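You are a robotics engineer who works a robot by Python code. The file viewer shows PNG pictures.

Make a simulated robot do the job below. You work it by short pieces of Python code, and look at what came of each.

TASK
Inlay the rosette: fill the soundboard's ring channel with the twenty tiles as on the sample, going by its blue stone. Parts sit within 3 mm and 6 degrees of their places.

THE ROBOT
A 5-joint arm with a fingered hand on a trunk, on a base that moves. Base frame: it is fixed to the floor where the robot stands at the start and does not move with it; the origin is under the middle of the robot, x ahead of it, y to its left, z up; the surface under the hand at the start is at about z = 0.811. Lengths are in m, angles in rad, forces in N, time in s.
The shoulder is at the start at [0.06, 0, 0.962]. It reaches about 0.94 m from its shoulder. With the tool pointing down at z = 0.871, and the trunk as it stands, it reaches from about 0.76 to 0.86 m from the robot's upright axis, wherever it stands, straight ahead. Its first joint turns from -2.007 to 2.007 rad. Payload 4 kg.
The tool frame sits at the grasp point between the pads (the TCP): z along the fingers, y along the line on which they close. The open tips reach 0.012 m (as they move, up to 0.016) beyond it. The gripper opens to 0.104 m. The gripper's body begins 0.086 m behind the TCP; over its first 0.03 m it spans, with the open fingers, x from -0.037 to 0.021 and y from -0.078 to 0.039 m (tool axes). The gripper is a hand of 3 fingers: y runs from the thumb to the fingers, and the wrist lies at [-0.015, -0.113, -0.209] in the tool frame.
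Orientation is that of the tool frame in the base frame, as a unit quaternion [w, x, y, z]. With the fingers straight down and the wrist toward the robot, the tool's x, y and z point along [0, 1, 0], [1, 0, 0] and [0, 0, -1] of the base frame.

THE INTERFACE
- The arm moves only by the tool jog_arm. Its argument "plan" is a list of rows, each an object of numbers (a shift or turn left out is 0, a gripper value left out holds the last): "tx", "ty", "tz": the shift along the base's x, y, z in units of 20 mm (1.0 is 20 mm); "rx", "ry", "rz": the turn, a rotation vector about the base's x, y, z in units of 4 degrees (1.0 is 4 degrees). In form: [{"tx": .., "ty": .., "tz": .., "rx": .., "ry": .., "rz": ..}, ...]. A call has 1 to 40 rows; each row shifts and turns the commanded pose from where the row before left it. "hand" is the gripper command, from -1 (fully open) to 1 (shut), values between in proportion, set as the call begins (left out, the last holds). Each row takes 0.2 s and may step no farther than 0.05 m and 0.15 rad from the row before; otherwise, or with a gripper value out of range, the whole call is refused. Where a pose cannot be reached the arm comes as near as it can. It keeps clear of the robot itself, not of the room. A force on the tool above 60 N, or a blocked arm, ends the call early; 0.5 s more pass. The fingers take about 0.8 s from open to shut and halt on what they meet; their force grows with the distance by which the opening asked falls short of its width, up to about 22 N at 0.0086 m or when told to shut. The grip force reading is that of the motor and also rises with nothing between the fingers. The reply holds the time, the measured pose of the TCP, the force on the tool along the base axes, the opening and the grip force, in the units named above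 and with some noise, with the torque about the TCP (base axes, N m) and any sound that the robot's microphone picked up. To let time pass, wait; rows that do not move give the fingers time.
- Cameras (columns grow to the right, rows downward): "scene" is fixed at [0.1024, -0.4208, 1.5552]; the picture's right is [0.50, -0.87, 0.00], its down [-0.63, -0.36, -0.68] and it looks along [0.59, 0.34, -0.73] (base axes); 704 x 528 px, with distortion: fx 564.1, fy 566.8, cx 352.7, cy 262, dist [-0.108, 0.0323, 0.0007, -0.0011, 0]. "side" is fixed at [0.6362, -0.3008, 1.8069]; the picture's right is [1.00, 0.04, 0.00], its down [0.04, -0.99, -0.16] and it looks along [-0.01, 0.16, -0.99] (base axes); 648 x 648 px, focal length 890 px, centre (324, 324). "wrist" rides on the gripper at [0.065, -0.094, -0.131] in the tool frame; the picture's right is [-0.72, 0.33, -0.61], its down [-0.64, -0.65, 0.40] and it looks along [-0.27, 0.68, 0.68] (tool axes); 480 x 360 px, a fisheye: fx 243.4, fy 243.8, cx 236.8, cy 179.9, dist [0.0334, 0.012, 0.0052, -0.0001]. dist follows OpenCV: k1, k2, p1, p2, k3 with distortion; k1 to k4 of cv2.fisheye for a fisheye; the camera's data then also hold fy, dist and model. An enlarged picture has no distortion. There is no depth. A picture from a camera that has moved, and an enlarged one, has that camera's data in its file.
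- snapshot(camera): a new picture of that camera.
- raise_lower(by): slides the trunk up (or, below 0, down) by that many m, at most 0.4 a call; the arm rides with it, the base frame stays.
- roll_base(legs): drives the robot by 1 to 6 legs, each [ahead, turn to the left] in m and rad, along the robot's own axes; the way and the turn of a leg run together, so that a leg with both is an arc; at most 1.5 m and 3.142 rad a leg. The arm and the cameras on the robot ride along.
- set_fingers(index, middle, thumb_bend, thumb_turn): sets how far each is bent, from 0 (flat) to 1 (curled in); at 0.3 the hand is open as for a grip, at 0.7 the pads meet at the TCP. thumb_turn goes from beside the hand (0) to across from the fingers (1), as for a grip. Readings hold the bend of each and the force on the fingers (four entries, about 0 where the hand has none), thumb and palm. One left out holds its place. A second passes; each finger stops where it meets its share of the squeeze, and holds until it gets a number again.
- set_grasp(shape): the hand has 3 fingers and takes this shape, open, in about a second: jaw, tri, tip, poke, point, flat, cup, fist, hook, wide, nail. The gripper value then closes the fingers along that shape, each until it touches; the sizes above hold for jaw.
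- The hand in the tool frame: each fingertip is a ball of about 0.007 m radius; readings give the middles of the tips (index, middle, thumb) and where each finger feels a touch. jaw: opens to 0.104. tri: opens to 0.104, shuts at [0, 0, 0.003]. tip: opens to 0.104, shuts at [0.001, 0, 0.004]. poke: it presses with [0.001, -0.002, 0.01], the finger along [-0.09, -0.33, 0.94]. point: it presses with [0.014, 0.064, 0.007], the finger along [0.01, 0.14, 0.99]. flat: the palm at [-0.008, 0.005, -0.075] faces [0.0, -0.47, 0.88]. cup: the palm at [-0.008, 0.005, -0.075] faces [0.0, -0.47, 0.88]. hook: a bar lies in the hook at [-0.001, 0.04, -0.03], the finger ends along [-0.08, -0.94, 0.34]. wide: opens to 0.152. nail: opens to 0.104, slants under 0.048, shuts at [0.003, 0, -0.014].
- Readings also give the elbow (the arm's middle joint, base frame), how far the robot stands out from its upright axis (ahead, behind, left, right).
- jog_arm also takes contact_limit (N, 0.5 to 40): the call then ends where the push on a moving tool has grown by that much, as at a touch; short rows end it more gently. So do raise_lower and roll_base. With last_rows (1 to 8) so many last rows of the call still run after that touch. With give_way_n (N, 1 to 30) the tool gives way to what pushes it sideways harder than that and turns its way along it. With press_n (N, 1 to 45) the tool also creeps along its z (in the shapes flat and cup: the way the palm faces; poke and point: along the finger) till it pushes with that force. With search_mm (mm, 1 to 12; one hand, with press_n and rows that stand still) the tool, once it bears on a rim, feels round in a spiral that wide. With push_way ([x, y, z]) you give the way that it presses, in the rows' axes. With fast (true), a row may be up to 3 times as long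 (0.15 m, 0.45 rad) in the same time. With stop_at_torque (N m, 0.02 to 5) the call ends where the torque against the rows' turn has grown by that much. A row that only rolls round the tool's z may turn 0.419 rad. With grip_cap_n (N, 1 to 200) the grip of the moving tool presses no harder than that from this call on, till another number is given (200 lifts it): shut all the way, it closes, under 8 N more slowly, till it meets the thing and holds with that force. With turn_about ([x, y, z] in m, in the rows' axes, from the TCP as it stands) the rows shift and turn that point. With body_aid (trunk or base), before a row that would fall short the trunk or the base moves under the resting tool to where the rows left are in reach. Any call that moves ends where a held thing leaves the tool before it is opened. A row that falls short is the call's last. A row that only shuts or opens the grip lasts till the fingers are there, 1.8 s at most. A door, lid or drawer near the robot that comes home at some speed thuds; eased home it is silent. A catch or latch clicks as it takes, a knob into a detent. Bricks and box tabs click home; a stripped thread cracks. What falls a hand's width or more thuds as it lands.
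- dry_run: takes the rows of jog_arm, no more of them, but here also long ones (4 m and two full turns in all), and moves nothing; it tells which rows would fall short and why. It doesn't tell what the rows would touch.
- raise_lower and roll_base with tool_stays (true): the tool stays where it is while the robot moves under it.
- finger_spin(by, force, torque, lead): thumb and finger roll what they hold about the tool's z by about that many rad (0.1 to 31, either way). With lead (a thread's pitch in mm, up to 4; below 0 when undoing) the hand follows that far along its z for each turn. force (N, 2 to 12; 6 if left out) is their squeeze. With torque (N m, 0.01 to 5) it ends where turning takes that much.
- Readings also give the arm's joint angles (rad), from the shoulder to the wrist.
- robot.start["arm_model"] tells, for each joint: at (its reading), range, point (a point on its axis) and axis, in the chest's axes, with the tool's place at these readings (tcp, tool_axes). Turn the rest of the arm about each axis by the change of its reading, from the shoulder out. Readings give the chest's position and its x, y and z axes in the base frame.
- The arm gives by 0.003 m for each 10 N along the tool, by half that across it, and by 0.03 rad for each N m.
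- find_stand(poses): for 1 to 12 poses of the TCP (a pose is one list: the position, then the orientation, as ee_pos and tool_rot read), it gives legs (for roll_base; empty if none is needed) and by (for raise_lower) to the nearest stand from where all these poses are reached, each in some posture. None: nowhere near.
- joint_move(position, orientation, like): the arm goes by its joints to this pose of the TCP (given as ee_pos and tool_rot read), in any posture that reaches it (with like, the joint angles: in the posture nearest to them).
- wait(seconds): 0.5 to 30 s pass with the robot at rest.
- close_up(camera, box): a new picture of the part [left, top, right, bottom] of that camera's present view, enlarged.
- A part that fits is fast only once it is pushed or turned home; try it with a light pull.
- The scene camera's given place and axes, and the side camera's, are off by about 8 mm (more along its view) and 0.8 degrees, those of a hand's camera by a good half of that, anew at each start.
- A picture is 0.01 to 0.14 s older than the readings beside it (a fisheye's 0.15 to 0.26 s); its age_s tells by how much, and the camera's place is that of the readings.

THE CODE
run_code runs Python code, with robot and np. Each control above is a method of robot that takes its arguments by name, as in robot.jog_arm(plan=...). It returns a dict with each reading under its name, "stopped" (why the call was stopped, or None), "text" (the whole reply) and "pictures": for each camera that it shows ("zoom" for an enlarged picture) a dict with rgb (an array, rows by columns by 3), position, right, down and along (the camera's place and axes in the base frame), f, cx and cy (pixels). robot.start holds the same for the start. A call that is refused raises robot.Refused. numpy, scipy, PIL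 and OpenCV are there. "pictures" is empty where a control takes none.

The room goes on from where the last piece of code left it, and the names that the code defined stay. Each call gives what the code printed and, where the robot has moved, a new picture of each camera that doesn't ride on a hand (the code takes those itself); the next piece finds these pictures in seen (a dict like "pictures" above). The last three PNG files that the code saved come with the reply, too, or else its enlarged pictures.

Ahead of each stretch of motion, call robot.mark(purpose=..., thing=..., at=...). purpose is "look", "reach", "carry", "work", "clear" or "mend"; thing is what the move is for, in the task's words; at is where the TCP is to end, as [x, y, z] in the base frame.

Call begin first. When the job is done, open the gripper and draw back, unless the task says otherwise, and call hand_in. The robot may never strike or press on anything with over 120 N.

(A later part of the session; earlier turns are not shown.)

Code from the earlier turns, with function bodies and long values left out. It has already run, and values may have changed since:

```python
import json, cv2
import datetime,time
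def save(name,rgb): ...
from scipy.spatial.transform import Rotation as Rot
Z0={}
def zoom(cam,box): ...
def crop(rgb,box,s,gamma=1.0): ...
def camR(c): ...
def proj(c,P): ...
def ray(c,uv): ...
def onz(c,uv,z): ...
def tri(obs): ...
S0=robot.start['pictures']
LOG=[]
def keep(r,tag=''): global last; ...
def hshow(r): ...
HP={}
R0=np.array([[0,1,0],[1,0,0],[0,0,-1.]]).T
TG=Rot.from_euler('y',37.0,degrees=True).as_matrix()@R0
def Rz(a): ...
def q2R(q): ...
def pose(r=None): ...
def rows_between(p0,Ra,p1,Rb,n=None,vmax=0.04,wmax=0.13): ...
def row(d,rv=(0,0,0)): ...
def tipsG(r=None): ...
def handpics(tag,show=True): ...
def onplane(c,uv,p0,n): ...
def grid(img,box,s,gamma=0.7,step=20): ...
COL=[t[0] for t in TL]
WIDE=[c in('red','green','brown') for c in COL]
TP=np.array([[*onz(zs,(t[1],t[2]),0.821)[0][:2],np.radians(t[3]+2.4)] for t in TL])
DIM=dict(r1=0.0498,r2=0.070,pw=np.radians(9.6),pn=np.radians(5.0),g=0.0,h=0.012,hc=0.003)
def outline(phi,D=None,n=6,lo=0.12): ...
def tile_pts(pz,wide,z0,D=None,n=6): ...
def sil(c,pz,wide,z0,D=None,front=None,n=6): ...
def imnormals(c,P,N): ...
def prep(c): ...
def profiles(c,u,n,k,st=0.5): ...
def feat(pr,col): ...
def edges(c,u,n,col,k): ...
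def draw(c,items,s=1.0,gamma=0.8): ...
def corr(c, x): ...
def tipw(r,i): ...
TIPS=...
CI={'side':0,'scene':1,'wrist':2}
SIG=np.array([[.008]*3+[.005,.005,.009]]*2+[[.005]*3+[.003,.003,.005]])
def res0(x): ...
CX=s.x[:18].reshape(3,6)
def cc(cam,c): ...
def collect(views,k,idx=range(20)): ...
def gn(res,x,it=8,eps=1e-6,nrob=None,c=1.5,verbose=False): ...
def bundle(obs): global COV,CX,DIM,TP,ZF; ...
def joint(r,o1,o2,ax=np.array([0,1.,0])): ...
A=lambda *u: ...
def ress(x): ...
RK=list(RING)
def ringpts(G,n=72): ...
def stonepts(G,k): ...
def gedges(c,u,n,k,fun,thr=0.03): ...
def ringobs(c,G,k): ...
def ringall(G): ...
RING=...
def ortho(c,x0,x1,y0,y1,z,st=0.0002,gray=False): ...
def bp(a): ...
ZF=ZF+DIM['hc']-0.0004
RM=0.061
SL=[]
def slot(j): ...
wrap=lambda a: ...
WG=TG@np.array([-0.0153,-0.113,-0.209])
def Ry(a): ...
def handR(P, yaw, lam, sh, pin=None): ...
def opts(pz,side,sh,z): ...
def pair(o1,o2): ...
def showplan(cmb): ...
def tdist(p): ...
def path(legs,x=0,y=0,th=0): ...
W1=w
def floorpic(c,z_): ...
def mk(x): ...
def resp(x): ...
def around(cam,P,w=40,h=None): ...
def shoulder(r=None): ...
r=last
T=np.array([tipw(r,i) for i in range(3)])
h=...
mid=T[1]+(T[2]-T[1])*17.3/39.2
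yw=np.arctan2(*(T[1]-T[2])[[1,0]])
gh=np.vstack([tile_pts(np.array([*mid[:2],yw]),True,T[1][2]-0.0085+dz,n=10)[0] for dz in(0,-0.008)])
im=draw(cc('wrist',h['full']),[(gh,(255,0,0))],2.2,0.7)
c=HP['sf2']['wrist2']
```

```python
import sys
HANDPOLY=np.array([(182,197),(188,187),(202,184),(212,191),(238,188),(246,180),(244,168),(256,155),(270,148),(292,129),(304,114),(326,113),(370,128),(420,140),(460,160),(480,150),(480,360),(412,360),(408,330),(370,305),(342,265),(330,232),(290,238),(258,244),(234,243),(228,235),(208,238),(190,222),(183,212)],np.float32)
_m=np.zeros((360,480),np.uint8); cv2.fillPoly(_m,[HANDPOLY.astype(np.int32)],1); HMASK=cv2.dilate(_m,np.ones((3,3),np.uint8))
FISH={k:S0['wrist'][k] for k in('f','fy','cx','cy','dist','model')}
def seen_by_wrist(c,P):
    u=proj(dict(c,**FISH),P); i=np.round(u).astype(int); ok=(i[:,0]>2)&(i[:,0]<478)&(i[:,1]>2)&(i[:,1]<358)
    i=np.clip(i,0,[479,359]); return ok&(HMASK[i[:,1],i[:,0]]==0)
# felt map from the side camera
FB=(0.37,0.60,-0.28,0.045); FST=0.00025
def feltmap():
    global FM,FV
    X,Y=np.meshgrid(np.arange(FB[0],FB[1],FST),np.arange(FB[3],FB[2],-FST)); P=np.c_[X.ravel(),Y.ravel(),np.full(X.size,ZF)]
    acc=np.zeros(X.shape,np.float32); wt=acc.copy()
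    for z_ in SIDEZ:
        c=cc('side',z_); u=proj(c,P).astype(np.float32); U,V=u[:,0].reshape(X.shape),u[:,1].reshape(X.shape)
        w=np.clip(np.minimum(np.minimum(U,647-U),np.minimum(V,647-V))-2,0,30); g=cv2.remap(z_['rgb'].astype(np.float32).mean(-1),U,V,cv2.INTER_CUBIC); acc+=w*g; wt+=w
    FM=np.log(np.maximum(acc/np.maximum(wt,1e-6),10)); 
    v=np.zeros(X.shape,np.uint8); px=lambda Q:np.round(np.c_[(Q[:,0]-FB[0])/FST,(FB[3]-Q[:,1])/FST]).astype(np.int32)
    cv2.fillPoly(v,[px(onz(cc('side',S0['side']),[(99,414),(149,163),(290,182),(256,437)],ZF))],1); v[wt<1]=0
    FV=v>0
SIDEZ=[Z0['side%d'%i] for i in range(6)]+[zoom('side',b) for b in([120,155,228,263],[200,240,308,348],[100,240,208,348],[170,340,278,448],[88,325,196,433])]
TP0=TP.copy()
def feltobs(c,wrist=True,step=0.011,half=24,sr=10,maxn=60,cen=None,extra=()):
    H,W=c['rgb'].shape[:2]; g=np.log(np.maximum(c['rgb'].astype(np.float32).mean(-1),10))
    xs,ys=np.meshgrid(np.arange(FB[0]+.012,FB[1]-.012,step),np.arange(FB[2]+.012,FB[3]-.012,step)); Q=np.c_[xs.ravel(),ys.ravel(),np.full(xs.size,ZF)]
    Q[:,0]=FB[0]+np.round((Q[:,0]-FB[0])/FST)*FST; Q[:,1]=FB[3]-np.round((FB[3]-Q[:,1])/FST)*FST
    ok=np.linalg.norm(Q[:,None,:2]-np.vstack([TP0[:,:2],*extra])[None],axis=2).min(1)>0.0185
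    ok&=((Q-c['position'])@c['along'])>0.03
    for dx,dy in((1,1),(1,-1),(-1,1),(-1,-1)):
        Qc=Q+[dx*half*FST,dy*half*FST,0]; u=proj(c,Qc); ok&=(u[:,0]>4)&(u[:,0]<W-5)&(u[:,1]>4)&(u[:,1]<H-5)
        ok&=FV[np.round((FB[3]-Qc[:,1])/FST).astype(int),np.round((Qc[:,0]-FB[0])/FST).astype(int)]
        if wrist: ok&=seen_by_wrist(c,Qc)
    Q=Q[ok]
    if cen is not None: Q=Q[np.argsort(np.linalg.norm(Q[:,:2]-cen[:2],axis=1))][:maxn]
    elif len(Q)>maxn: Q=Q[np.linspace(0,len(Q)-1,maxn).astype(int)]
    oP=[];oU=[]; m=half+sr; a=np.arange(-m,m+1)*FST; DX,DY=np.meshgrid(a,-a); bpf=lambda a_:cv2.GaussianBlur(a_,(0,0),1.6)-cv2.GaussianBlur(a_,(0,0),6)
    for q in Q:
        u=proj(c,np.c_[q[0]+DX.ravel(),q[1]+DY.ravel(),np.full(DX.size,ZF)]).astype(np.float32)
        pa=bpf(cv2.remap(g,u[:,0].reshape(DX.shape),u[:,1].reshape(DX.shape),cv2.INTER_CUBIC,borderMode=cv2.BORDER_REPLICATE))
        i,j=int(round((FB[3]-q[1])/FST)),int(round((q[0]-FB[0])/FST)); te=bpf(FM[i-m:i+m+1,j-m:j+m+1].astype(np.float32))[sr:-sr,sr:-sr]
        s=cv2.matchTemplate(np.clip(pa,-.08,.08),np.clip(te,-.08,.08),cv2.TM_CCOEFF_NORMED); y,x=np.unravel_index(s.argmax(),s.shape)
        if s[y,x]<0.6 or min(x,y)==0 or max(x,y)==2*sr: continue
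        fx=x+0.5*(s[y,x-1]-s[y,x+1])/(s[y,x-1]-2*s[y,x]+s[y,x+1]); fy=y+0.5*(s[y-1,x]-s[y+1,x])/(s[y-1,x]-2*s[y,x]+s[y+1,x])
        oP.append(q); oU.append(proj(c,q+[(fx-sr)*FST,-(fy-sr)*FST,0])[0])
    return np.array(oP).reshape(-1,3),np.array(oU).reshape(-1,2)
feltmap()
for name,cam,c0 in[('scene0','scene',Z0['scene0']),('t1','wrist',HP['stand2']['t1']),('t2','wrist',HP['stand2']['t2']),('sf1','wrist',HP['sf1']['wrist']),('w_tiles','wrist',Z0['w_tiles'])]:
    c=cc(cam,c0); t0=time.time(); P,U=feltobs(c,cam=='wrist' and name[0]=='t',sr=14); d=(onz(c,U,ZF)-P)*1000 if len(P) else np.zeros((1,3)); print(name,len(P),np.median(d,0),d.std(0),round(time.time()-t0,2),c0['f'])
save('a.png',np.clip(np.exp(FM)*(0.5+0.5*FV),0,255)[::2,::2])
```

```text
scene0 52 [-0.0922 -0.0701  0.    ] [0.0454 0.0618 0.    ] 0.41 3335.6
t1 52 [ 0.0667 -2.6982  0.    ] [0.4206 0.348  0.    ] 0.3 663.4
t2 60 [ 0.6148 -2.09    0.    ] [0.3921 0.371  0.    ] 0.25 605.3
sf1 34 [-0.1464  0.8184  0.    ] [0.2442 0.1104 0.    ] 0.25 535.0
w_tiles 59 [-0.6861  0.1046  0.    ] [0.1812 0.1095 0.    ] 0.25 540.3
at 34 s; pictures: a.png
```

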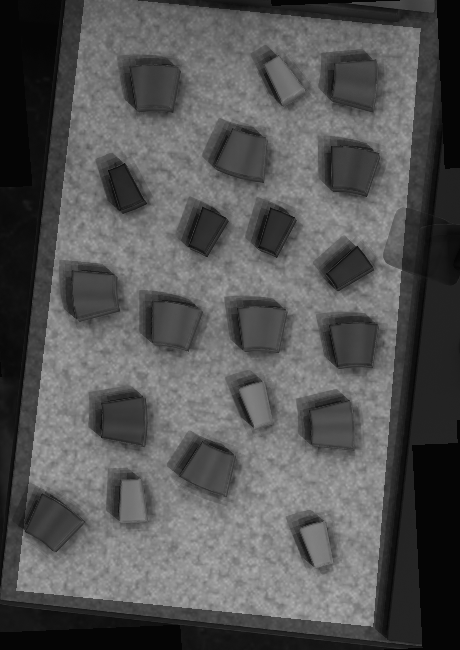

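```python
PLACED={}   # slot -> dict(tile, pose)
GONE=set()
def ringvis(c,G):
    # rim points not hidden by, or next to, stones and laid tiles
    P,N=ringpts(G); n3=len(P)//3; ok=np.ones(len(P),bool); C=np.array([G['x'],G['y']])
    sect=[(G['a']-k*np.pi/2,np.radians(5)) for k in range(4)]+[(slot(j)[2],np.radians(12 if SL[j][0] in('red','green','brown') else 7.5)) for j in PLACED]
    d=c['position']-P
    for t in(0,0.003,0.006):
        Q=P[:,:2]+d[:,:2]*(t/d[:,2])[:,None]-C; rr=np.linalg.norm(Q,axis=1); aa=np.arctan2(Q[:,1],Q[:,0])
        for a,w in sect: ok&=~((rr>0.047)&(rr<0.075)&(abs(wrap(aa-a))<w))
    return ok
def ringobs(c,G,k,wrist=False):
    P,N=ringpts(G); u,n=imnormals(c,P,N); d,ok=gedges(c,u,n,k,lambda p:p[...,:2].mean(-1)); ok&=ringvis(c,G)
    Ps,Ns=map(np.vstack,zip(*[stonepts(G,j) for j in range(4)])); back=((c['position']-Ps)*Ns).sum(1)<0
    us,ns=imnormals(c,Ps,Ns); ds,oks=gedges(c,us,ns,k,lambda p:np.linalg.norm(p-p[:,:3].mean(1,keepdims=True),axis=2),0.06)
    ok=np.r_[ok,oks&back]; PP=np.vstack([P,Ps]); ok&=((PP-c['position'])@c['along'])>0.03
    if wrist: ok&=seen_by_wrist(c,PP)
    return np.vstack([u+d[:,None]*n,us+ds[:,None]*ns]),np.vstack([n,ns]),ok
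def tileobs(c,i,k,wrist=False):
    P,N,fr=sil(c,TP[i],WIDE[i],ZF)
    if ((P[0]-c['position'])@c['along'])<0.03: return None
    u,n=imnormals(c,P,N); d,ok=edges(c,u,n,COL[i],k)
    if wrist: ok&=seen_by_wrist(c,P)
    return (fr,u+d[:,None]*n,n,ok) if ok.sum()>=12 else None
def pj(c,Rc,x,P):
    q=(P-c['position']-Rc@x[3:])@(Rc@Rot.from_rotvec(x[:3]).as_matrix()); return q[:,:2]/q[:,2:]*c['f']+[c['cx'],c['cy']]
# a stop = the wrist pictures of one standing pose
STOPS=[dict(name='start',views=[Z0['w_tiles']],mask=False,r=robot.start,dx=np.zeros(6)),dict(name='sf',views=[HP['sf1']['wrist']],mask=False,r=HP['sf1']['r'],dx=np.zeros(6)),
 dict(name='stand',views=[HP['stand']['ring']],mask=True,r=HP['stand']['r'],dx=np.zeros(6)),dict(name='stand2',views=[HP['stand2'][k] for k in('ring','t1','t2')],mask=True,r=HP['stand2']['r'],dx=np.zeros(6))]
FIXED=[dict(cam='side',views=[Z0['side%d'%i] for i in range(6)]+[Z0['ring_side']]),dict(cam='scene',views=[Z0['scene%d'%i] for i in range(3)]+[Z0['ring_scene']])]
def gather(st,cam,k,tiles=True,cen=None,maxn=40):
    o=[]
    for v in st['views']:
        prep(v); c=corr(v,CX[CI[cam]]+st.get('dx',0)); m=st.get('mask',False); e=dict(c=v,R=camR(v),tiles=[],felt=None,ring=None)
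        if tiles:
            for i in range(20):
                t=None if i in GONE else tileobs(c,i,k,m)
                if t: e['tiles'].append((i,*t))
        if cam!='side':
            P,U=feltobs(c,m,sr=14 if k>5 else 6,maxn=maxn,cen=cen)
            if len(P): e['felt']=(ray(cc('side',S0['side']),proj(cc('side',S0['side']),P))@camR(cc('side',S0['side'])),U)
        E,Nn,ok=ringobs(c,RING,k,m)
        if ok.sum()>15: e['ring']=(E,Nn,ok)
        o.append(e)
    st['obs']=o
RS=camR(S0['side'])
def feltP(d,xs,z):
    o=S0['side']['position']+RS@xs[3:]; d=d@(RS@Rot.from_rotvec(xs[:3]).as_matrix()).T; return o+d*((z-o[2])/d[:,2])[:,None]
def viewres(e,x,xs,z,TPP,RP):
    c,Rc=e['c'],e['R']; o=[]
    if e['tiles']:
        P=np.vstack([(TPP[i]-np.outer(fr,[0,0,TPP[i][0,2]-z-DIM['hc']]))[ok] for i,fr,E,n,ok in e['tiles']]); E=np.vstack([t[2][t[4]] for t in e['tiles']]); n=np.vstack([t[3][t[4]] for t in e['tiles']])
        o.append(((pj(c,Rc,x,P)-E)*n).sum(1)/0.9)
    if e['felt']: o.append((pj(c,Rc,x,feltP(e['felt'][0],xs,z))-e['felt'][1]).ravel()/0.3)
    if e['ring']: E,n,ok=e['ring']; o.append(((pj(c,Rc,x,RP[ok])-E[ok])*n[ok]).sum(1)/0.45)
    return np.concatenate(o) if o else np.zeros(0)
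WSIG=np.array([.0015]*3+[.0007]*3); DK=['r1','r2','pw','pn','h']
def bigfit(it=4,fit_tiles=True):
    global CX,ZF,RING,TP
    TR=[camR(t[1]) for t in TIPS]; nW=len(STOPS); nt=60 if fit_tiles else 0
    def res(x):
        X=x[:18].reshape(3,6); z=x[18]; G=dict(zip(RK,x[19:28])); D=dict(DIM); D.update(zip(DK,x[28:33])); Wp=x[33:33+6*nW].reshape(-1,6)
        T=x[33+6*nW:].reshape(20,3) if fit_tiles else TP
        O={w:outline(D['pw'] if w else D['pn'],D)[0] for w in(True,False)}; TPP=[]
        for i in range(20):
            c_,s_=np.cos(T[i,2]),np.sin(T[i,2]); L=O[WIDE[i]]; TPP.append(np.c_[T[i,0]+c_*L[:,0]-s_*L[:,1],T[i,1]+s_*L[:,0]+c_*L[:,1],np.full(len(L),z+D['h'])])
        RP=ringall(G); o=[viewres(e,X[CI[st['cam']]],X[0],z,TPP,RP) for st in FIXED for e in st['obs']]+[viewres(e,X[2]+Wp[k],X[0],z,TPP,RP) for k,st in enumerate(STOPS) for e in st['obs']]
        o=np.concatenate(o); res.n=len(o)
        t=[(pj(c,Rc,X[CI[cam]],P_[None])[0]-u)/c['f']*(0.16 if cam=='wrist' else .75)/0.002 for (cam,c,P_,u),Rc in zip(TIPS,TR)]
        return np.concatenate([o]+t+[(X/SIG).ravel(),(Wp/WSIG).ravel(),[((D['r1']+D['r2'])/2-RM)/0.00002]])
    x=np.r_[CX.ravel(),ZF,[RING[k] for k in RK],[DIM[k] for k in DK],np.ravel([s['dx'] for s in STOPS]),TP.ravel() if fit_tiles else []]; res(x)
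    x,f,C=gn(res,x,it=it,nrob=res.n)
    CX=x[:18].reshape(3,6); ZF=x[18]; RING=dict(zip(RK,x[19:28])); DIM.update(zip(DK,x[28:33]))
    for k,s in enumerate(STOPS): s['dx']=x[33+6*k:39+6*k]
    if fit_tiles: TP=x[33+6*nW:].reshape(20,3)
    print('n',res.n,'med',np.median(abs(f[:res.n])).round(2),'ZF',round(ZF,5),'+-',np.sqrt(np.diag(C))[18:22].round(5),{k:round(float(v),5) for k,v in {**RING,**DIM}.items()})
t0=time.time()
for k in(8,5,4):
    for st in FIXED: gather(st,st['cam'],max(k-2,4))
    for st in STOPS: gather(st,'wrist',k)
    bigfit(); feltmap()
print(CX); print(np.array([s['dx'] for s in STOPS])*1000,time.time()-t0)
for st in STOPS:
    TPP=[tile_pts(TP[i],WIDE[i],ZF)[0] for i in range(20)]
    print(st['name'],[(len(e['tiles']),e['felt'] and len(e['felt'][0]),e['ring'] and int(e['ring'][2].sum()),np.median(abs(viewres(e,CX[2]+st['dx'],CX[0],ZF,TPP,ringall(RING)))).round(2)) for e in st['obs']])
```

```text
n 3774 med 0.43 ZF 0.80499 +- [0.0011 0.0006 0.0007 0.0011] {'x': 0.72805, 'y': -0.16988, 'z': 0.81798, 'ro': 0.07197, 'ri': 0.05009, 'rh': 0.04187, 'a': 1.46528, 'hs': 0.00511, 'ps': 0.06594, 'r1': 0.05082, 'r2': 0.07117, 'pw': 0.16374, 'pn': 0.08689, 'g': 0.0, 'h': 0.00888, 'hc': 0.0002}
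n 3769 med 0.38 ZF 0.80507 +- [0.0011 0.0006 0.0007 0.0011] {'x': 0.72806, 'y': -0.16981, 'z': 0.81805, 'ro': 0.07195, 'ri': 0.05008, 'rh': 0.04186, 'a': 1.46525, 'hs': 0.0051, 'ps': 0.06601, 'r1': 0.05078, 'r2': 0.07122, 'pw': 0.16495, 'pn': 0.08713, 'g': 0.0, 'h': 0.00872, 'hc': 0.0002}
n 3766 med 0.38 ZF 0.80499 +- [0.0011 0.0006 0.0007 0.0011] {'x': 0.72809, 'y': -0.16982, 'z': 0.81798, 'ro': 0.07196, 'ri': 0.05008, 'rh': 0.04186, 'a': 1.46514, 'hs': 0.0051, 'ps': 0.06602, 'r1': 0.05076, 'r2': 0.07123, 'pw': 0.16543, 'pn': 0.08723, 'g': 0.0, 'h': 0.00867, 'hc': 0.0002}
[[ 0.0034 -0.0011 -0.0048 -0.0012  0.003  -0.0034]
 [ 0.0104 -0.0045  0.0091 -0.0075 -0.0011 -0.0093]
 [ 0.0035 -0.0009 -0.0019  0.0001  0.0043 -0.002 ]]
[[ 1.0299  1.5792 -0.3541 -0.496  -0.1504 -0.1427]
 [-1.164   0.252  -2.4759  0.1543  0.2925  0.1514]
 [-1.6433 -0.2249  0.8139  0.5246  0.4342 -0.7634]
 [ 2.0526 -1.3151  1.8217  0.2672 -0.2911  0.7315]] 22.81990671157837
start [(19, 39, 25, np.float64(0.37))]
sf [(9, 25, None, np.float64(0.42))]
stand [(0, None, 208, np.float64(0.23))]
stand2 [(0, None, 55, np.float64(0.22)), (13, 40, None, np.float64(0.34)), (15, 40, None, np.float64(0.41))]
at 34 s; pictures: none, as the robot has not moved
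```

```python
SH=shoulder()
MT=np.array([0.0022,-0.0102,0.0002]); PDIR=np.radians(95.5); EP=np.array([np.cos(PDIR),np.sin(PDIR),0]); PC=MT+0.01725*EP
def gyaw(pz,side): return pz[2]+(np.pi if side>0 else 0)-PDIR     # side +1: middle finger on the outer face
def roll_of(pz,side):
    y=gyaw(pz,side); W=np.r_[pz[:2],0]+Rz(y)@(WG-PC); return wrap(y-np.arctan2(W[1]-SH[1],W[0]-SH[0])),np.linalg.norm((W-SH)[:2])
def seg(a,b,ra,rb,n=6): return [(np.array(a)+(np.array(b)-a)*t,ra+(rb-ra)*t) for t in np.linspace(0,1,n)]
LOW=seg([.0022,-.0112],[.017,-.0128],.0075,.009)+seg([.017,-.0128],[.030,-.014],.009,.007)+seg([.030,-.014],[.042,-.015],.007,.006,3)+[(np.array([-.0012,.029]),.0085)]
LOWP=np.array([l[0] for l in LOW]); LOWR=np.array([l[1] for l in LOW])
HIGH=np.array([[.035,.007,.017,.010],[.041,-.013,.010,.010],[.058,.012,.045,.013],[.058,-.016,.045,.013],[.06,0,.07,.02],[-.005,.023,.027,.011],[.004,.015,.055,.012],[.004,.065,.161,.03],[.0355,-.015,.13,.05],[.0355,-.015,.235,.055]])
def tpoly(pz,wide):
    a=np.linspace(-1,1,7)*(DIM['pw'] if wide else DIM['pn']); L=np.vstack([np.c_[DIM['r2']*np.cos(a)-RM,DIM['r2']*np.sin(a)],np.c_[DIM['r1']*np.cos(a)-RM,DIM['r1']*np.sin(a)][::-1]])
    return L@Rz(pz[2])[:2,:2].T+pz[:2]
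def lowpts(pz,side): return (LOWP-PC[:2])@Rz(gyaw(pz,side))[:2,:2].T+pz[:2]
def clear_to(pts,poly): 
    pl=(poly*1000).astype(np.float32); return min(-cv2.pointPolygonTest(pl,(float(p[0]*1000),float(p[1]*1000)),True)-r_*1000 for p,r_ in zip(pts,LOWR))
sd=cc('side',S0['side']); sc=cc('scene',S0['scene'])
MAT=onz(sd,[(319,69),(262,443),(534,486),(580,103)],0.812)[:,:2]; MAT[[0,1],0]-=0.001
SB=np.array([tri([(sd,(297,175)),(sc,(273,286))])[0],tri([(sd,(148,152)),(sc,(201,354))])[0],tri([(sd,(307,20)),(sc,(213,190))])[0]]); print(SB,MAT)
SN=np.cross(SB[1]-SB[0],SB[2]-SB[0]); SN/=np.linalg.norm(SN); SN*=np.sign(-SN[1])
BASE=np.array([SB[0,:2]+[0,-.004],SB[1,:2]+[0,-.004],SB[1,:2]+[0,.1],SB[0,:2]+[0,.1]])
CL={};ST={}
for i in range(20):
    for s_ in(1,-1):
        pts=lowpts(TP[i],s_); CL[i,s_]={j:clear_to(pts,tpoly(TP[j],WIDE[j])) for j in range(20) if j!=i}
        Hh=(HIGH[:,:3]-PC)@Rz(gyaw(TP[i],s_)).T+[*TP[i,:2],ZF+0.008]
        ST[i,s_]=(clear_to(pts,MAT),clear_to(pts,BASE),(((Hh-SB[0])@SN-HIGH[:,3])*1000).min(),np.degrees(roll_of(TP[i],s_)[0]),roll_of(TP[i],s_)[1])
        print(i,COL[i],s_,np.round(ST[i,s_],2),{j:round(v,1) for j,v in CL[i,s_].items() if v<3})
for j in range(20): print(j,SL[j][0],round(np.degrees(slot(j)[2]),1),[round(np.degrees(roll_of(slot(j),s_)[0])) for s_ in(1,-1)])
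```

```text
[[0.5877 0.0346 0.8184]
 [0.4129 0.0537 0.818 ]
 [0.5973 0.1383 0.9864]] [[ 0.6056  0.1703]
 [ 0.5634 -0.2749]
 [ 0.8668 -0.3078]
 [ 0.9177  0.1418]]
0 red 1 [130.98  18.19  19.03  70.4    0.64] {}
0 red -1 [  93.78   16.3    30.03 -104.52    0.58] {5: np.float64(-7.8)}
1 red 1 [130.43 139.88 127.23 158.67   0.49] {6: np.float64(0.8)}
1 red -1 [133.41 102.87  89.42 -14.23   0.54] {16: np.float64(-2.6)}
2 red 1 [ 66.74 130.9  114.38  72.03   0.51] {13: np.float64(-3.6)}
2 red -1 [  29.54  129.28  125.94 -101.23    0.45] {9: np.float64(1.7), 13: np.float64(0.3)}
3 red 1 [  58.89  202.44  186.63 -128.74    0.38] {}
3 red -1 [ 81.99 190.42 164.7   47.9    0.45] {10: np.float64(1.7)}
4 green 1 [ 10.97 -12.19  -9.08  -9.14   0.63] {12: np.float64(-2.5)}
4 green -1 [ 11.44  24.94  28.57 165.29   0.57] {12: np.float64(-2.3)}
5 green 1 [  52.99   45.21   53.59 -115.62    0.53] {18: np.float64(-8.1)}
5 green -1 [83.   38.23 35.3  60.21  0.6 ] {0: np.float64(-3.2), 17: np.float64(1.9)}
6 green 1 [110.79 128.43 111.96  59.19   0.53] {1: np.float64(-0.4)}
6 green -1 [  76.94  132.32  128.01 -116.1     0.45] {13: np.float64(-6.7)}
7 green 1 [  9.09 154.88 133.47  -2.17   0.46] {9: np.float64(-4.4), 13: np.float64(0.4)}
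7 green -1 [  6.23 191.92 171.28 170.98   0.4 ] {}
8 brown 1 [30.79 43.31 39.5  71.45  0.59] {12: np.float64(-4.1)}
8 brown -1 [  -4.68   45.83   54.53 -102.83    0.52] {4: np.float64(1.2)}
9 brown 1 [ 18.9  134.7  118.88  80.56   0.49] {2: np.float64(-0.0), 7: np.float64(-1.8), 19: np.float64(-0.5)}
9 brown -1 [-18.27 132.13 128.51 -91.43   0.44] {7: np.float64(2.9), 19: np.float64(0.1)}
10 brown 1 [110.73 165.5  142.49 -18.85   0.47] {6: np.float64(-7.9)}
10 brown -1 [109.   202.7  180.16 152.43   0.43] {11: np.float64(-0.8)}
11 brown 1 [119.63 245.75 200.04 -67.31   0.4 ] {14: np.float64(-11.1)}
11 brown -1 [144.31 249.27 237.21 101.64   0.43] {}
12 yellow 1 [ 25.27   9.45  12.   -65.72   0.59] {4: np.float64(-13.0)}
12 yellow -1 [ 56.7   13.68  30.03 106.56   0.61] {0: np.float64(-0.5)}
13 yellow 1 [ 58.32 173.86 159.02  88.79   0.46] {2: np.float64(2.6)}
13 yellow -1 [ 23.01 169.23 158.48 -81.83   0.42] {2: np.float64(-2.2), 7: np.float64(-13.5)}
14 yellow 1 [  83.22  221.79  204.88 -107.08    0.38] {10: np.float64(-1.8)}
14 yellow -1 [120.37 224.56 195.68  65.96   0.44] {10: np.float64(1.8)}
15 yellow 1 [ 21.78 239.12 214.08  90.13   0.39] {}
15 yellow -1 [-13.67 234.48 214.31 -78.41   0.35] {}
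16 black 1 [ 97.93  69.95  71.16 -82.92   0.54] {17: np.float64(-5.9)}
16 black -1 [132.07  74.45  77.28  89.68   0.58] {}
17 black 1 [94.63 72.28 64.3  48.03  0.57] {5: np.float64(2.0)}
17 black -1 [  74.12   86.07   87.48 -129.37    0.49] {2: np.float64(-8.5), 5: np.float64(1.2)}
18 black 1 [61.5  70.37 62.63 54.4   0.56] {5: np.float64(-12.3)}
18 black -1 [  37.99   82.12   84.36 -121.96    0.49] {9: np.float64(1.9)}
19 black 1 [14.8  73.52 65.05 28.37  0.55] {8: np.float64(-12.2)}
19 black -1 [  10.74  102.72   98.71 -152.36    0.46] {9: np.float64(-12.7)}
0 red 70.2 [82, -91]
1 black 54.6 [69, -105]
2 green 38.9 [56, -120]
3 yellow 23.3 [43, -136]
4 brown 7.7 [29, -151]
5 yellow -15.4 [9, -175]
6 brown -31.1 [-5, 168]
7 red -51.1 [-24, 146]
8 green -71.1 [-45, 124]
9 black -86.7 [-62, 106]
10 green -109.8 [-89, 81]
11 red -129.8 [-114, 60]
12 black -145.4 [-134, 44]
13 brown -161.1 [-153, 28]
14 yellow -176.7 [-171, 13]
15 black -195.4 [168, -5]
16 green -211.1 [152, -19]
17 yellow -226.7 [137, -34]
18 red -242.3 [123, -48]
19 brown -262.3 [105, -66]
at 34 s; pictures: none, as the robot has not moved
```

```python
def plan_order(done_t=(),done_s=(),roll0=0.,first=None,width=1500,minc=2.5):
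    okp={(i,s_):min(ST[i,s_][:3])>4 and abs(ST[i,s_][3])<167 for i in range(20) for s_ in(1,-1)}
    blk={k:sum(1<<j for j,v in CL[k].items() if v<minc) for k in CL}
    rs={(j,s_):np.degrees(roll_of(slot(j),s_)[0]) for j in range(20) for s_ in(1,-1)}
    cwb={j:sum(1<<k for k in range(20) if 0<(SL[k][1]-SL[j][1])%360<46) for j in range(20)}
    beam={(sum(1<<i for i in done_t),sum(1<<j for j in done_s),roll0):(0,[])}
    for step in range(20-len(done_t)):
        nb={}
        for (mt,ms,ro),(c,seq) in beam.items():
            for i in range(20):
                if mt>>i&1: continue
                for s_ in(1,-1):
                    if not okp[i,s_] or blk[i,s_]&~mt: continue
                    if step==0 and first and (i,s_)!=first[:2]: continue
                    for j in range(20):
                        if ms>>j&1 or SL[j][0]!=COL[i] or abs(rs[j,s_])>160: continue
                        if step==0 and first and j!=first[2]: continue
                        if s_<0 and cwb[j]&ms: continue
                        m2=ms|1<<j
                        if any(not(m2>>k&1) and cwb[k]&m2 for k in(14,15)): continue
                        if j!=4+0 and not(mt>>4&1) and i!=4 and not any(SL[k][0]=='green' and not(m2>>k&1) and not(cwb[k]&m2) for k in range(20)): continue
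                        two=(j%5==0 or ms>>(j-1)&1) and (j%5==4 or ms>>(j+1)&1)
                        cc_=c+max(abs(ST[i,s_][3]-ro),50)+max(abs(rs[j,s_]-ST[i,s_][3]),50)+25*(s_<0)+40*two
                        key=(mt|1<<i,m2,rs[j,s_])
                        if key not in nb or nb[key][0]>cc_: nb[key]=(cc_,seq+[(i,s_,j)])
        def score(kv):
            (mt,ms,ro),(c,seq)=kv; return c+60*sum(not(mt>>i&1) for i in(4,12,11,14,10,1,5,16))+60*sum(not(ms>>j&1) for j in(14,15,10,11,12,13,16))
        beam=dict(sorted(nb.items(),key=score)[:width])
    return min(beam.values())
t0=time.time(); c_,SEQ=plan_order(first=(3,1,7)); print(c_,time.time()-t0)
for i,s_,j in SEQ: print(i,COL[i],s_,'->',j,round(ST[i,s_][3]),round(np.degrees(roll_of(slot(j),s_)[0])))
```

```text
Traceback (most recent call last):
  File "code41", line 31, in <module>
    t0=time.time(); c_,SEQ=plan_order(first=(3,1,7)); print(c_,time.time()-t0)
                           ~~~~~~~~~~^^^^^^^^^^^^^^^
  File "code41", line 30, in plan_order
    return min(beam.values())
ValueError: min() iterable argument is empty
at 34 s; pictures: none, as the robot has not moved
```

```python
def plan_order(done_t=(),done_s=(),roll0=0.,first=None,width=2500,minc=2.5,span=40):
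    okp={(i,s_):min(ST[i,s_][:3])>4 and abs(ST[i,s_][3])<171.5 for i in range(20) for s_ in(1,-1)}
    blk={k:sum(1<<j for j,v in CL[k].items() if v<minc) for k in CL}
    rs={(j,s_):np.degrees(roll_of(slot(j),s_)[0]) for j in range(20) for s_ in(1,-1)}
    cwb={j:sum(1<<k for k in range(20) if 0<(SL[k][1]-SL[j][1])%360<span) for j in range(20)}
    bycol={c:[j for j in range(20) if SL[j][0]==c] for c in set(COL)}
    beam={(sum(1<<i for i in done_t),sum(1<<j for j in done_s),roll0):(0,[])}
    for step in range(20-len(done_t)):
        nb={}
        for (mt,ms,ro),(c,seq) in beam.items():
            for i in range(20):
                if mt>>i&1: continue
                for s_ in(1,-1):
                    if not okp[i,s_] or blk[i,s_]&~mt: continue
                    if step==0 and first and (i,s_)!=first[:2]: continue
                    for j in bycol[COL[i]]:
                        if ms>>j&1 or abs(rs[j,s_])>160: continue
                        if step==0 and first and j!=first[2]: continue
                        if s_<0 and cwb[j]&ms: continue
                        m2=ms|1<<j; t2=mt|1<<i
                        if any(not(m2>>k&1) and cwb[k]&m2 for k in(14,15)): continue
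                        if sum(not(t2>>k&1) for k in(4,7))>sum(not(m2>>k&1) and not(cwb[k]&m2) for k in bycol['green']): continue
                        two=(j%5==0 or ms>>(j-1)&1) and (j%5==4 or ms>>(j+1)&1)
                        cc_=c+max(abs(ST[i,s_][3]-ro),50)+max(abs(rs[j,s_]-ST[i,s_][3]),50)+25*(s_<0)+40*two
                        key=(t2,m2,rs[j,s_])
                        if key not in nb or nb[key][0]>cc_: nb[key]=(cc_,seq+[(i,s_,j)])
        def score(kv):
            (mt,ms,ro),(c,seq)=kv; return c+110*sum(not(mt>>i&1) for i in(4,12,7,6,11,14,10,1,5,16))+60*sum(not(ms>>j&1) for j in(14,15,10,11,12,13,16))
        beam=dict(sorted(nb.items(),key=score)[:width])
        if not beam: print('dead at',step); return None
    return min(beam.values())
for minc in(2.5,1.5):
    t0=time.time(); o=plan_order(first=(3,1,7),minc=minc); print(minc,o and o[0],time.time()-t0)
    if o:
        for i,s_,j in o[1]: print(i,COL[i],s_,'->',j,round(ST[i,s_][3]),round(np.degrees(roll_of(slot(j),s_)[0])))
        if minc==2.5: SEQ=o[1]
        else: SEQ15=o[1]
```

```text
2.5 3318.578809016079 2.0142955780029297
3 red 1 -> 7 -129 -24
0 red 1 -> 0 70 82
12 yellow -1 -> 14 107 13
8 brown 1 -> 19 71 105
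4 green -1 -> 8 165 124
7 green -1 -> 10 171 81
16 black -1 -> 15 90 -5
1 red -1 -> 11 -14 60
6 green 1 -> 16 59 152
13 yellow 1 -> 17 89 137
10 brown 1 -> 6 -19 -5
19 black 1 -> 12 28 -134
14 yellow 1 -> 5 -107 9
2 red 1 -> 18 72 123
9 brown 1 -> 4 81 29
11 brown 1 -> 13 -67 -153
18 black -1 -> 1 -122 -105
5 green 1 -> 2 -116 56
15 yellow 1 -> 3 90 43
17 black 1 -> 9 48 -62
1.5 3140.317686789697 3.086897134780884
3 red 1 -> 7 -129 -24
0 red 1 -> 0 70 82
7 green -1 -> 8 171 124
12 yellow -1 -> 14 107 13
5 green -1 -> 10 60 81
16 black -1 -> 15 90 -5
1 red -1 -> 11 -14 60
6 green 1 -> 2 59 56
8 brown 1 -> 19 71 105
4 green -1 -> 16 165 -19
10 brown 1 -> 6 -19 -5
19 black 1 -> 12 28 -134
14 yellow 1 -> 5 -107 9
18 black 1 -> 1 54 69
13 yellow 1 -> 17 89 137
15 yellow 1 -> 3 90 43
2 red 1 -> 18 72 123
9 brown 1 -> 4 81 29
17 black 1 -> 9 48 -62
11 brown 1 -> 13 -67 -153
at 34 s; pictures: none, as the robot has not moved
```

```python
def handeye():
    # true wrist camera in the tool frame, from the TCP readings of all located stops
    A_=[];b=[];Rs=[]
    for st in STOPS:
        c=corr(st['views'][0],CX[2]+st['dx']); p,R=pose(st['r']); Rs.append(R.T@camR(c)); st['camp'],st['camR']=c['position'],camR(c)
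    Rx=Rot.from_matrix(Rs).mean().as_matrix()
    for st in STOPS:
        R=st['camR']@Rx.T; A_.append(np.c_[R,np.eye(3)]/0.0007); b.append((st['camp']-np.array(st['r']['ee_pos']))/0.0007)
    A_.append(np.c_[np.zeros((3,3)),np.eye(3)]/0.0008); b.append(np.zeros(3))
    x=np.linalg.lstsq(np.vstack(A_),np.concatenate(b),rcond=None)[0]
    return x[:3],Rx,x[3:]
XP,XR,WOFF=handeye(); print(XP,WOFF)
def gpose(st):
    c=corr(st['views'][0],CX[2]+st['dx']); R=camR(c)@XR.T
    return c['position']-R@XP,R@TG.T
def yaw_of(RG): return np.arctan2(RG[1,0]-RG[0,1],RG[0,0]+RG[1,1])
def locate(st,cen,ks=(9,5),tiles=True):
    TPP=[tile_pts(TP[i],WIDE[i],ZF)[0] for i in range(20)]; RP=ringall(RING)
    for k in ks:
        gather(st,'wrist',k,tiles=tiles,cen=cen,maxn=30)
        def res(x):
            o=np.concatenate([viewres(e,CX[2]+x,CX[0],ZF,TPP,RP) for e in st['obs']]); res.n=len(o); return np.r_[o,x/WSIG]
        res(st['dx']); st['dx'],f,C=gn(res,st['dx'],it=4,nrob=res.n)
    st['q']=(res.n,float(np.median(abs(f[:res.n])).round(2)))
BOXES=[[110,90,270,210],[110,190,270,310],[220,215,360,320]]
def look(name,felt=True):
    global CUR
    time.sleep(0.25)
    st=dict(name=name,views=[zoom('wrist',b) for b in BOXES],mask=True,r=last,dx=np.zeros(6))
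    locate(st,np.array(last['ee_pos']),ks=(13,8,5) ,tiles=felt); STOPS.append(st); p,RG=gpose(st); CUR=(p,RG)
    print(name,'fit',st['q'],'dx',(st['dx']*1000).round(1),'reading-located',((np.array(last['ee_pos'])-p)*1000).round(1),'tilt',np.degrees(RG[:2,2]).round(2))
    return st
def rollnow(): return -0+last['joint angles'][6]
def yaw_delta(p1,yaw1,p0=None,yaw0=None):
    # the way round that the roll joint allows
    p0=CUR[0] if p0 is None else p0; yaw0=yaw_of(CUR[1]) if yaw0 is None else yaw0
    def azr(p,y): W=p+Rz(y)@WG; az=np.arctan2(W[1]-SH[1],W[0]-SH[0]); return az,wrap(y-az)
    a0,r0=azr(p0,yaw0); a1,r1=azr(p1,yaw1); return (a1-a0)+(r1-r0)
def ease(t): 
    a=0.28; v=1/(1-a); t=np.clip(t,0,1)
    return np.where(t<a,v*t*t/(2*a),np.where(t>1-a,1-v*(1-t)**2/(2*a),v*(t-a/2)))
def travel(c1,yaw1,zt=None,pin=None,nmin=6):
    # pinch point from where it is to c1, over the height zt, turning on the way
    pin=PC if pin is None else pin; p0,RG=CUR; y0=yaw_of(RG); c0=p0+RG@pin; tilt=RG@Rz(y0).T
    dy=yaw_delta(c1-Rz(yaw1)@pin,yaw1); d=np.linalg.norm((c1-c0)[:2])
    n=int(max(nmin,np.ceil(abs(dy)/0.145/0.72),np.ceil(d/0.04/0.72)))
    up=0 if zt is None else int(np.clip(np.ceil((zt-0.018-c0[2])/0.012),0,3)); N=n+up; k=np.arange(N+1); s=ease((k-up)/n)
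    C=c0+(c1-c0)*s[:,None]
    if zt is not None:
        a=np.clip(k/(up+2.),0,1); b=np.clip((N-k)/3.,0,1); sm=lambda t:t*t*(3-2*t)
        C[:,2]=zt+(c0[2]-zt)*(1-sm(a))+(c1[2]-zt)*(1-sm(b))
    Y=y0+dy*s; P=np.array([C[i]-Rz(Y[i])@Rz(y0).T@RG@pin for i in range(N+1)])
    return [row(P[i+1]-P[i],(0,0,Y[i+1]-Y[i])) for i in range(N)],P[-1]
def jog(plan,tag='',**kw):
    r=keep(robot.jog_arm(plan=plan,**kw),tag)
    extra=[l for l in r['text'].split('\n') if l.split(':')[0] not in('clock','ee_pos','tool_rot','wrist_force','wrist_torque','grip_width','finger_force','shape','bend','finger forces','fingertips','joint angles','elbow','trunk travel left (down, up)','robot x, y, heading','stands out','chest position','chest axes','stops so far','joints allow a turn about the tool\'s z of','mean force')]
    print(tag,'t',r['clock'],'F',r['wrist_force'],'ff',r['finger forces'],'roll',r['joint angles'][6],extra or '')
    return r
CUR=gpose(STOPS[-1])
i,s_,j=SEQ[0]; ZG=ZF+0.0085      # middle fingertip centre at the grasp
c1=np.r_[TP[i,:2],ZG+0.018]; plan,pe=travel(c1,gyaw(TP[i],s_)); print(len(plan),robot.dry_run(plan=plan)['text'])
robot.mark(purpose='reach',thing='red tile',at=pe.round(4).tolist())
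jog(plan,'hover'); st=look('pick%d'%i)
p,RG=CUR; print('pinch error',(p+RG@PC-c1)*1000,np.degrees(wrap(yaw_of(RG)-gyaw(TP[i],s_)))); print(tipsG()*1000)
def scenepic(P,w=45): return around('scene',P,w)
z=scenepic(c1); T=p+tipsG()@RG.T
save('a.png',draw(cc('scene',z),[(T,(0,255,255))],1.3,0.7))
v=st['views']; save('b.png',np.hstack([x['rgb'] for x in v]))
```

```text
[ 0.0615 -0.0972 -0.1321] [-0.0006 -0.0002  0.0002]
18 every row is in reach
fingertips at the last pose, as now bent (base frame): [[0.503, -0.206, 0.881], [0.47, -0.206, 0.832], [0.485, -0.17, 0.835]]
hover t 37.7 F [0.1, 0.4, -0.2] ff [0.0, 0.1, 0.0, 0.1, 0.0, 0.0] roll 2.246 
pick3 fit (350, 0.45) dx [ 0.8 -0.3 -5.9  1.5  1.3 -0.1] reading-located [ 0.9 -1.5 -2.3] tilt [-0.03  0.08]
pinch error [0.791  0.0563 0.8515] 0.305492693543019
[[ 31.4318   5.1     49.1888]
 [  2.1805 -10.2      0.235 ]
 [ -1.1726  28.9      3.2627]]
at 38 s; pictures: scene, side, a.png, b.png
```

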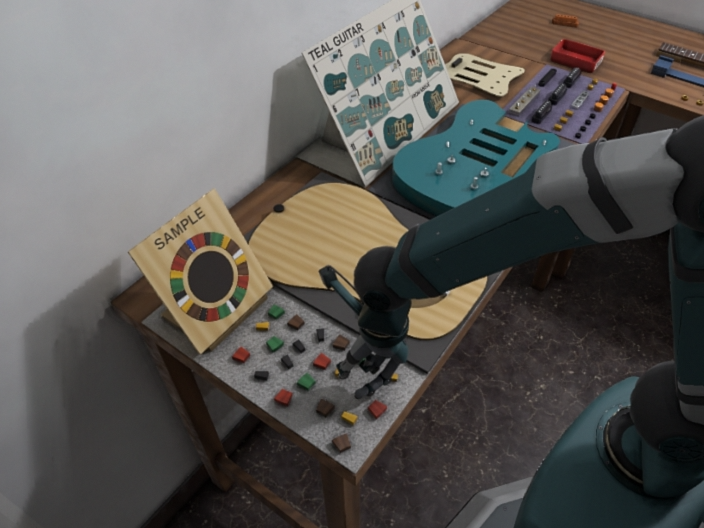

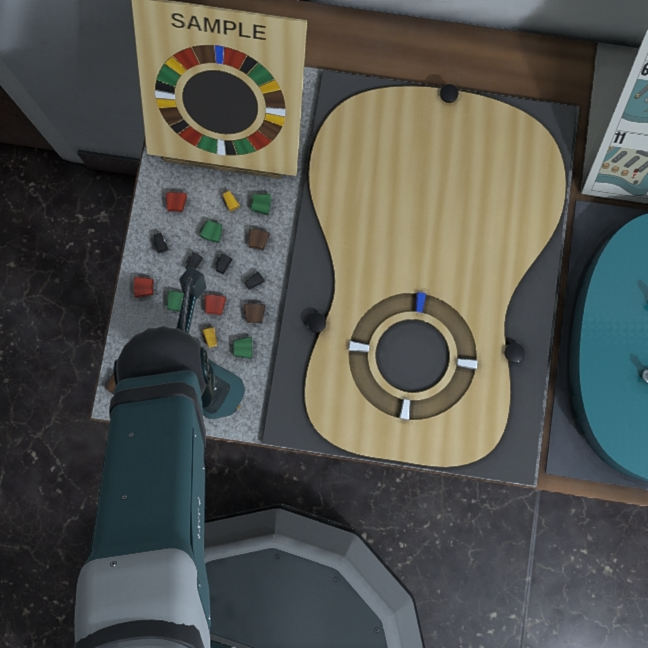

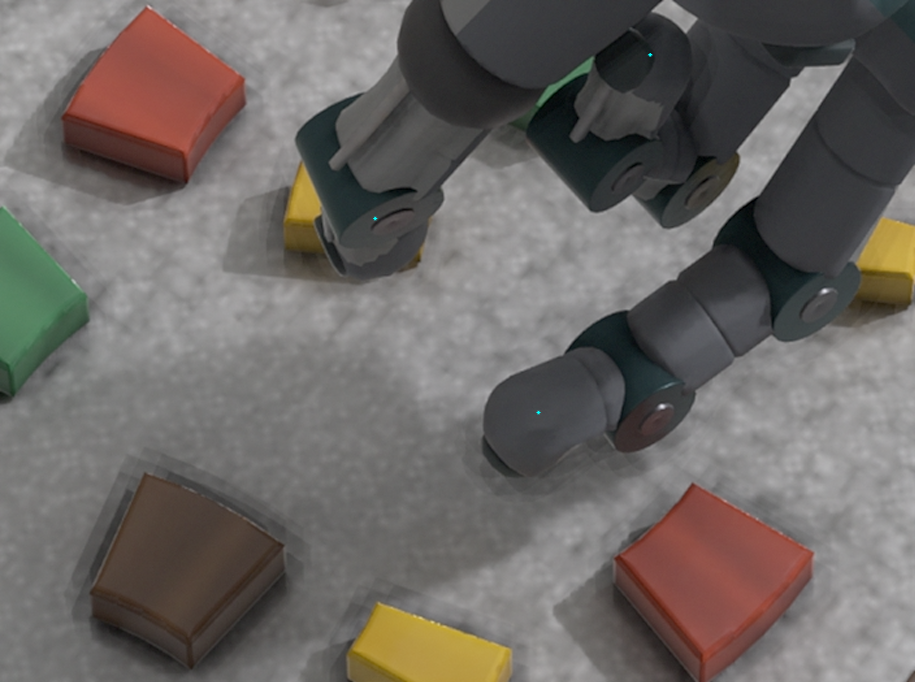

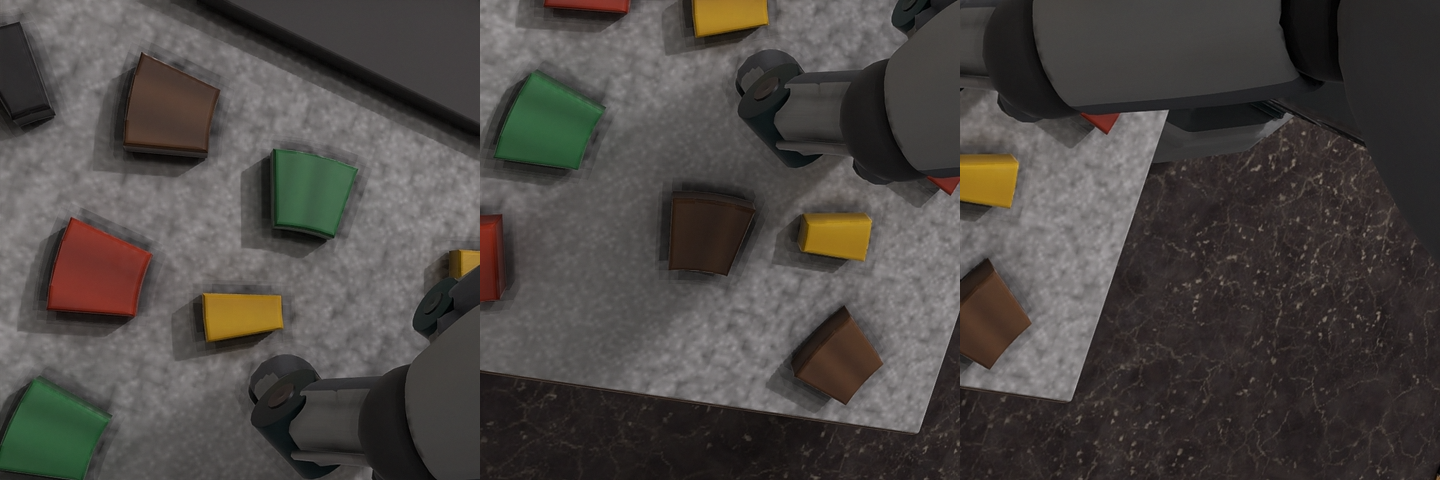

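```python
print(last['text'])
print([ (round(r_['tx']*20,1),round(r_['ty']*20,1),round(r_['tz']*20,1),round(r_['rz']*4,1)) for r_ in plan])
zt=zoom('scene',[300,355,417,443]); c=cc('scene',zt)
print(onz(cc('scene',z),(713/1.3,565/1.3),ZF+0.0085))
save('a.png',draw(c,[(sil(c,TP[k],WIDE[k],ZF)[0],(0,255,255)) for k in range(20)],1.4))
save('b.png',crop(np.hstack([S0['scene']['rgb'][290:480,210:430],seen['scene']['rgb'][290:480,210:430]]),[0,0,440,190],3))
```

```text
clock: 37.7
ee_pos: [0.4741, -0.198, 0.8299]
tool_rot: [-0.272, 0.812, 0.49, -0.164]
wrist_force: [0.1, 0.4, -0.2]
wrist_torque: [0.0, -0.01, -0.03]
grip_width: 0.0454
finger_force: 0.1
shape: fingers
bend: [1.0, 0.73, 0.78, 0.8]
finger forces: [0.0, 0.1, 0.0, 0.1, 0.0, 0.0]
fingertips: [[0.0051, -0.0045, -0.0582], [-0.0102, 0.0016, -0.0015], [0.0289, -0.0029, -0.0019]]
joint angles: [-0.464, 0.18, 0.0, 2.171, 0.0, 0.792, 2.246]
elbow: [0.5521, -0.5023, 1.2896]
joints allow a turn about the tool's z of: [0.0, 0.0]
trunk travel left (down, up): [-0.475, 0.515]
robot x, y, heading: [0.5525, -0.6538, 1.302]
stands out: [0.5, 0.286, 0.326, 0.326]
chest position: [0.5519, -0.6531, 0.9632]
chest axes: [[0.2694, 0.963, 0.0], [-0.963, 0.2694, -0.0002], [-0.0002, 0.0, 1.0]]
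stops so far: 1
[(-1.5, -0.1, -1.4, -0.8), (-4.4, -0.4, -4.1, -2.3), (-7.3, -0.7, -6.9, -3.9), (-10.3, -0.9, -9.6, -5.5), (-13.3, -1.1, -12.4, -7.0), (-15.0, -1.2, -13.8, -7.9), (-15.1, -1.1, -13.8, -7.9), (-15.2, -1.0, -13.8, -7.9), (-15.2, -0.8, -13.8, -7.9), (-15.3, -0.7, -13.8, -7.9), (-15.3, -0.6, -13.8, -7.9), (-15.3, -0.4, -13.8, -7.9), (-15.3, -0.3, -13.8, -7.9), (-13.6, -0.2, -12.4, -7.0), (-10.6, -0.1, -9.6, -5.5), (-7.5, -0.0, -6.9, -3.9), (-4.5, 0.0, -4.1, -2.3), (-1.5, 0.0, -1.4, -0.8)]
[[ 0.4706 -0.2358  0.8135]]
at 38 s; pictures: a.png, b.png
```

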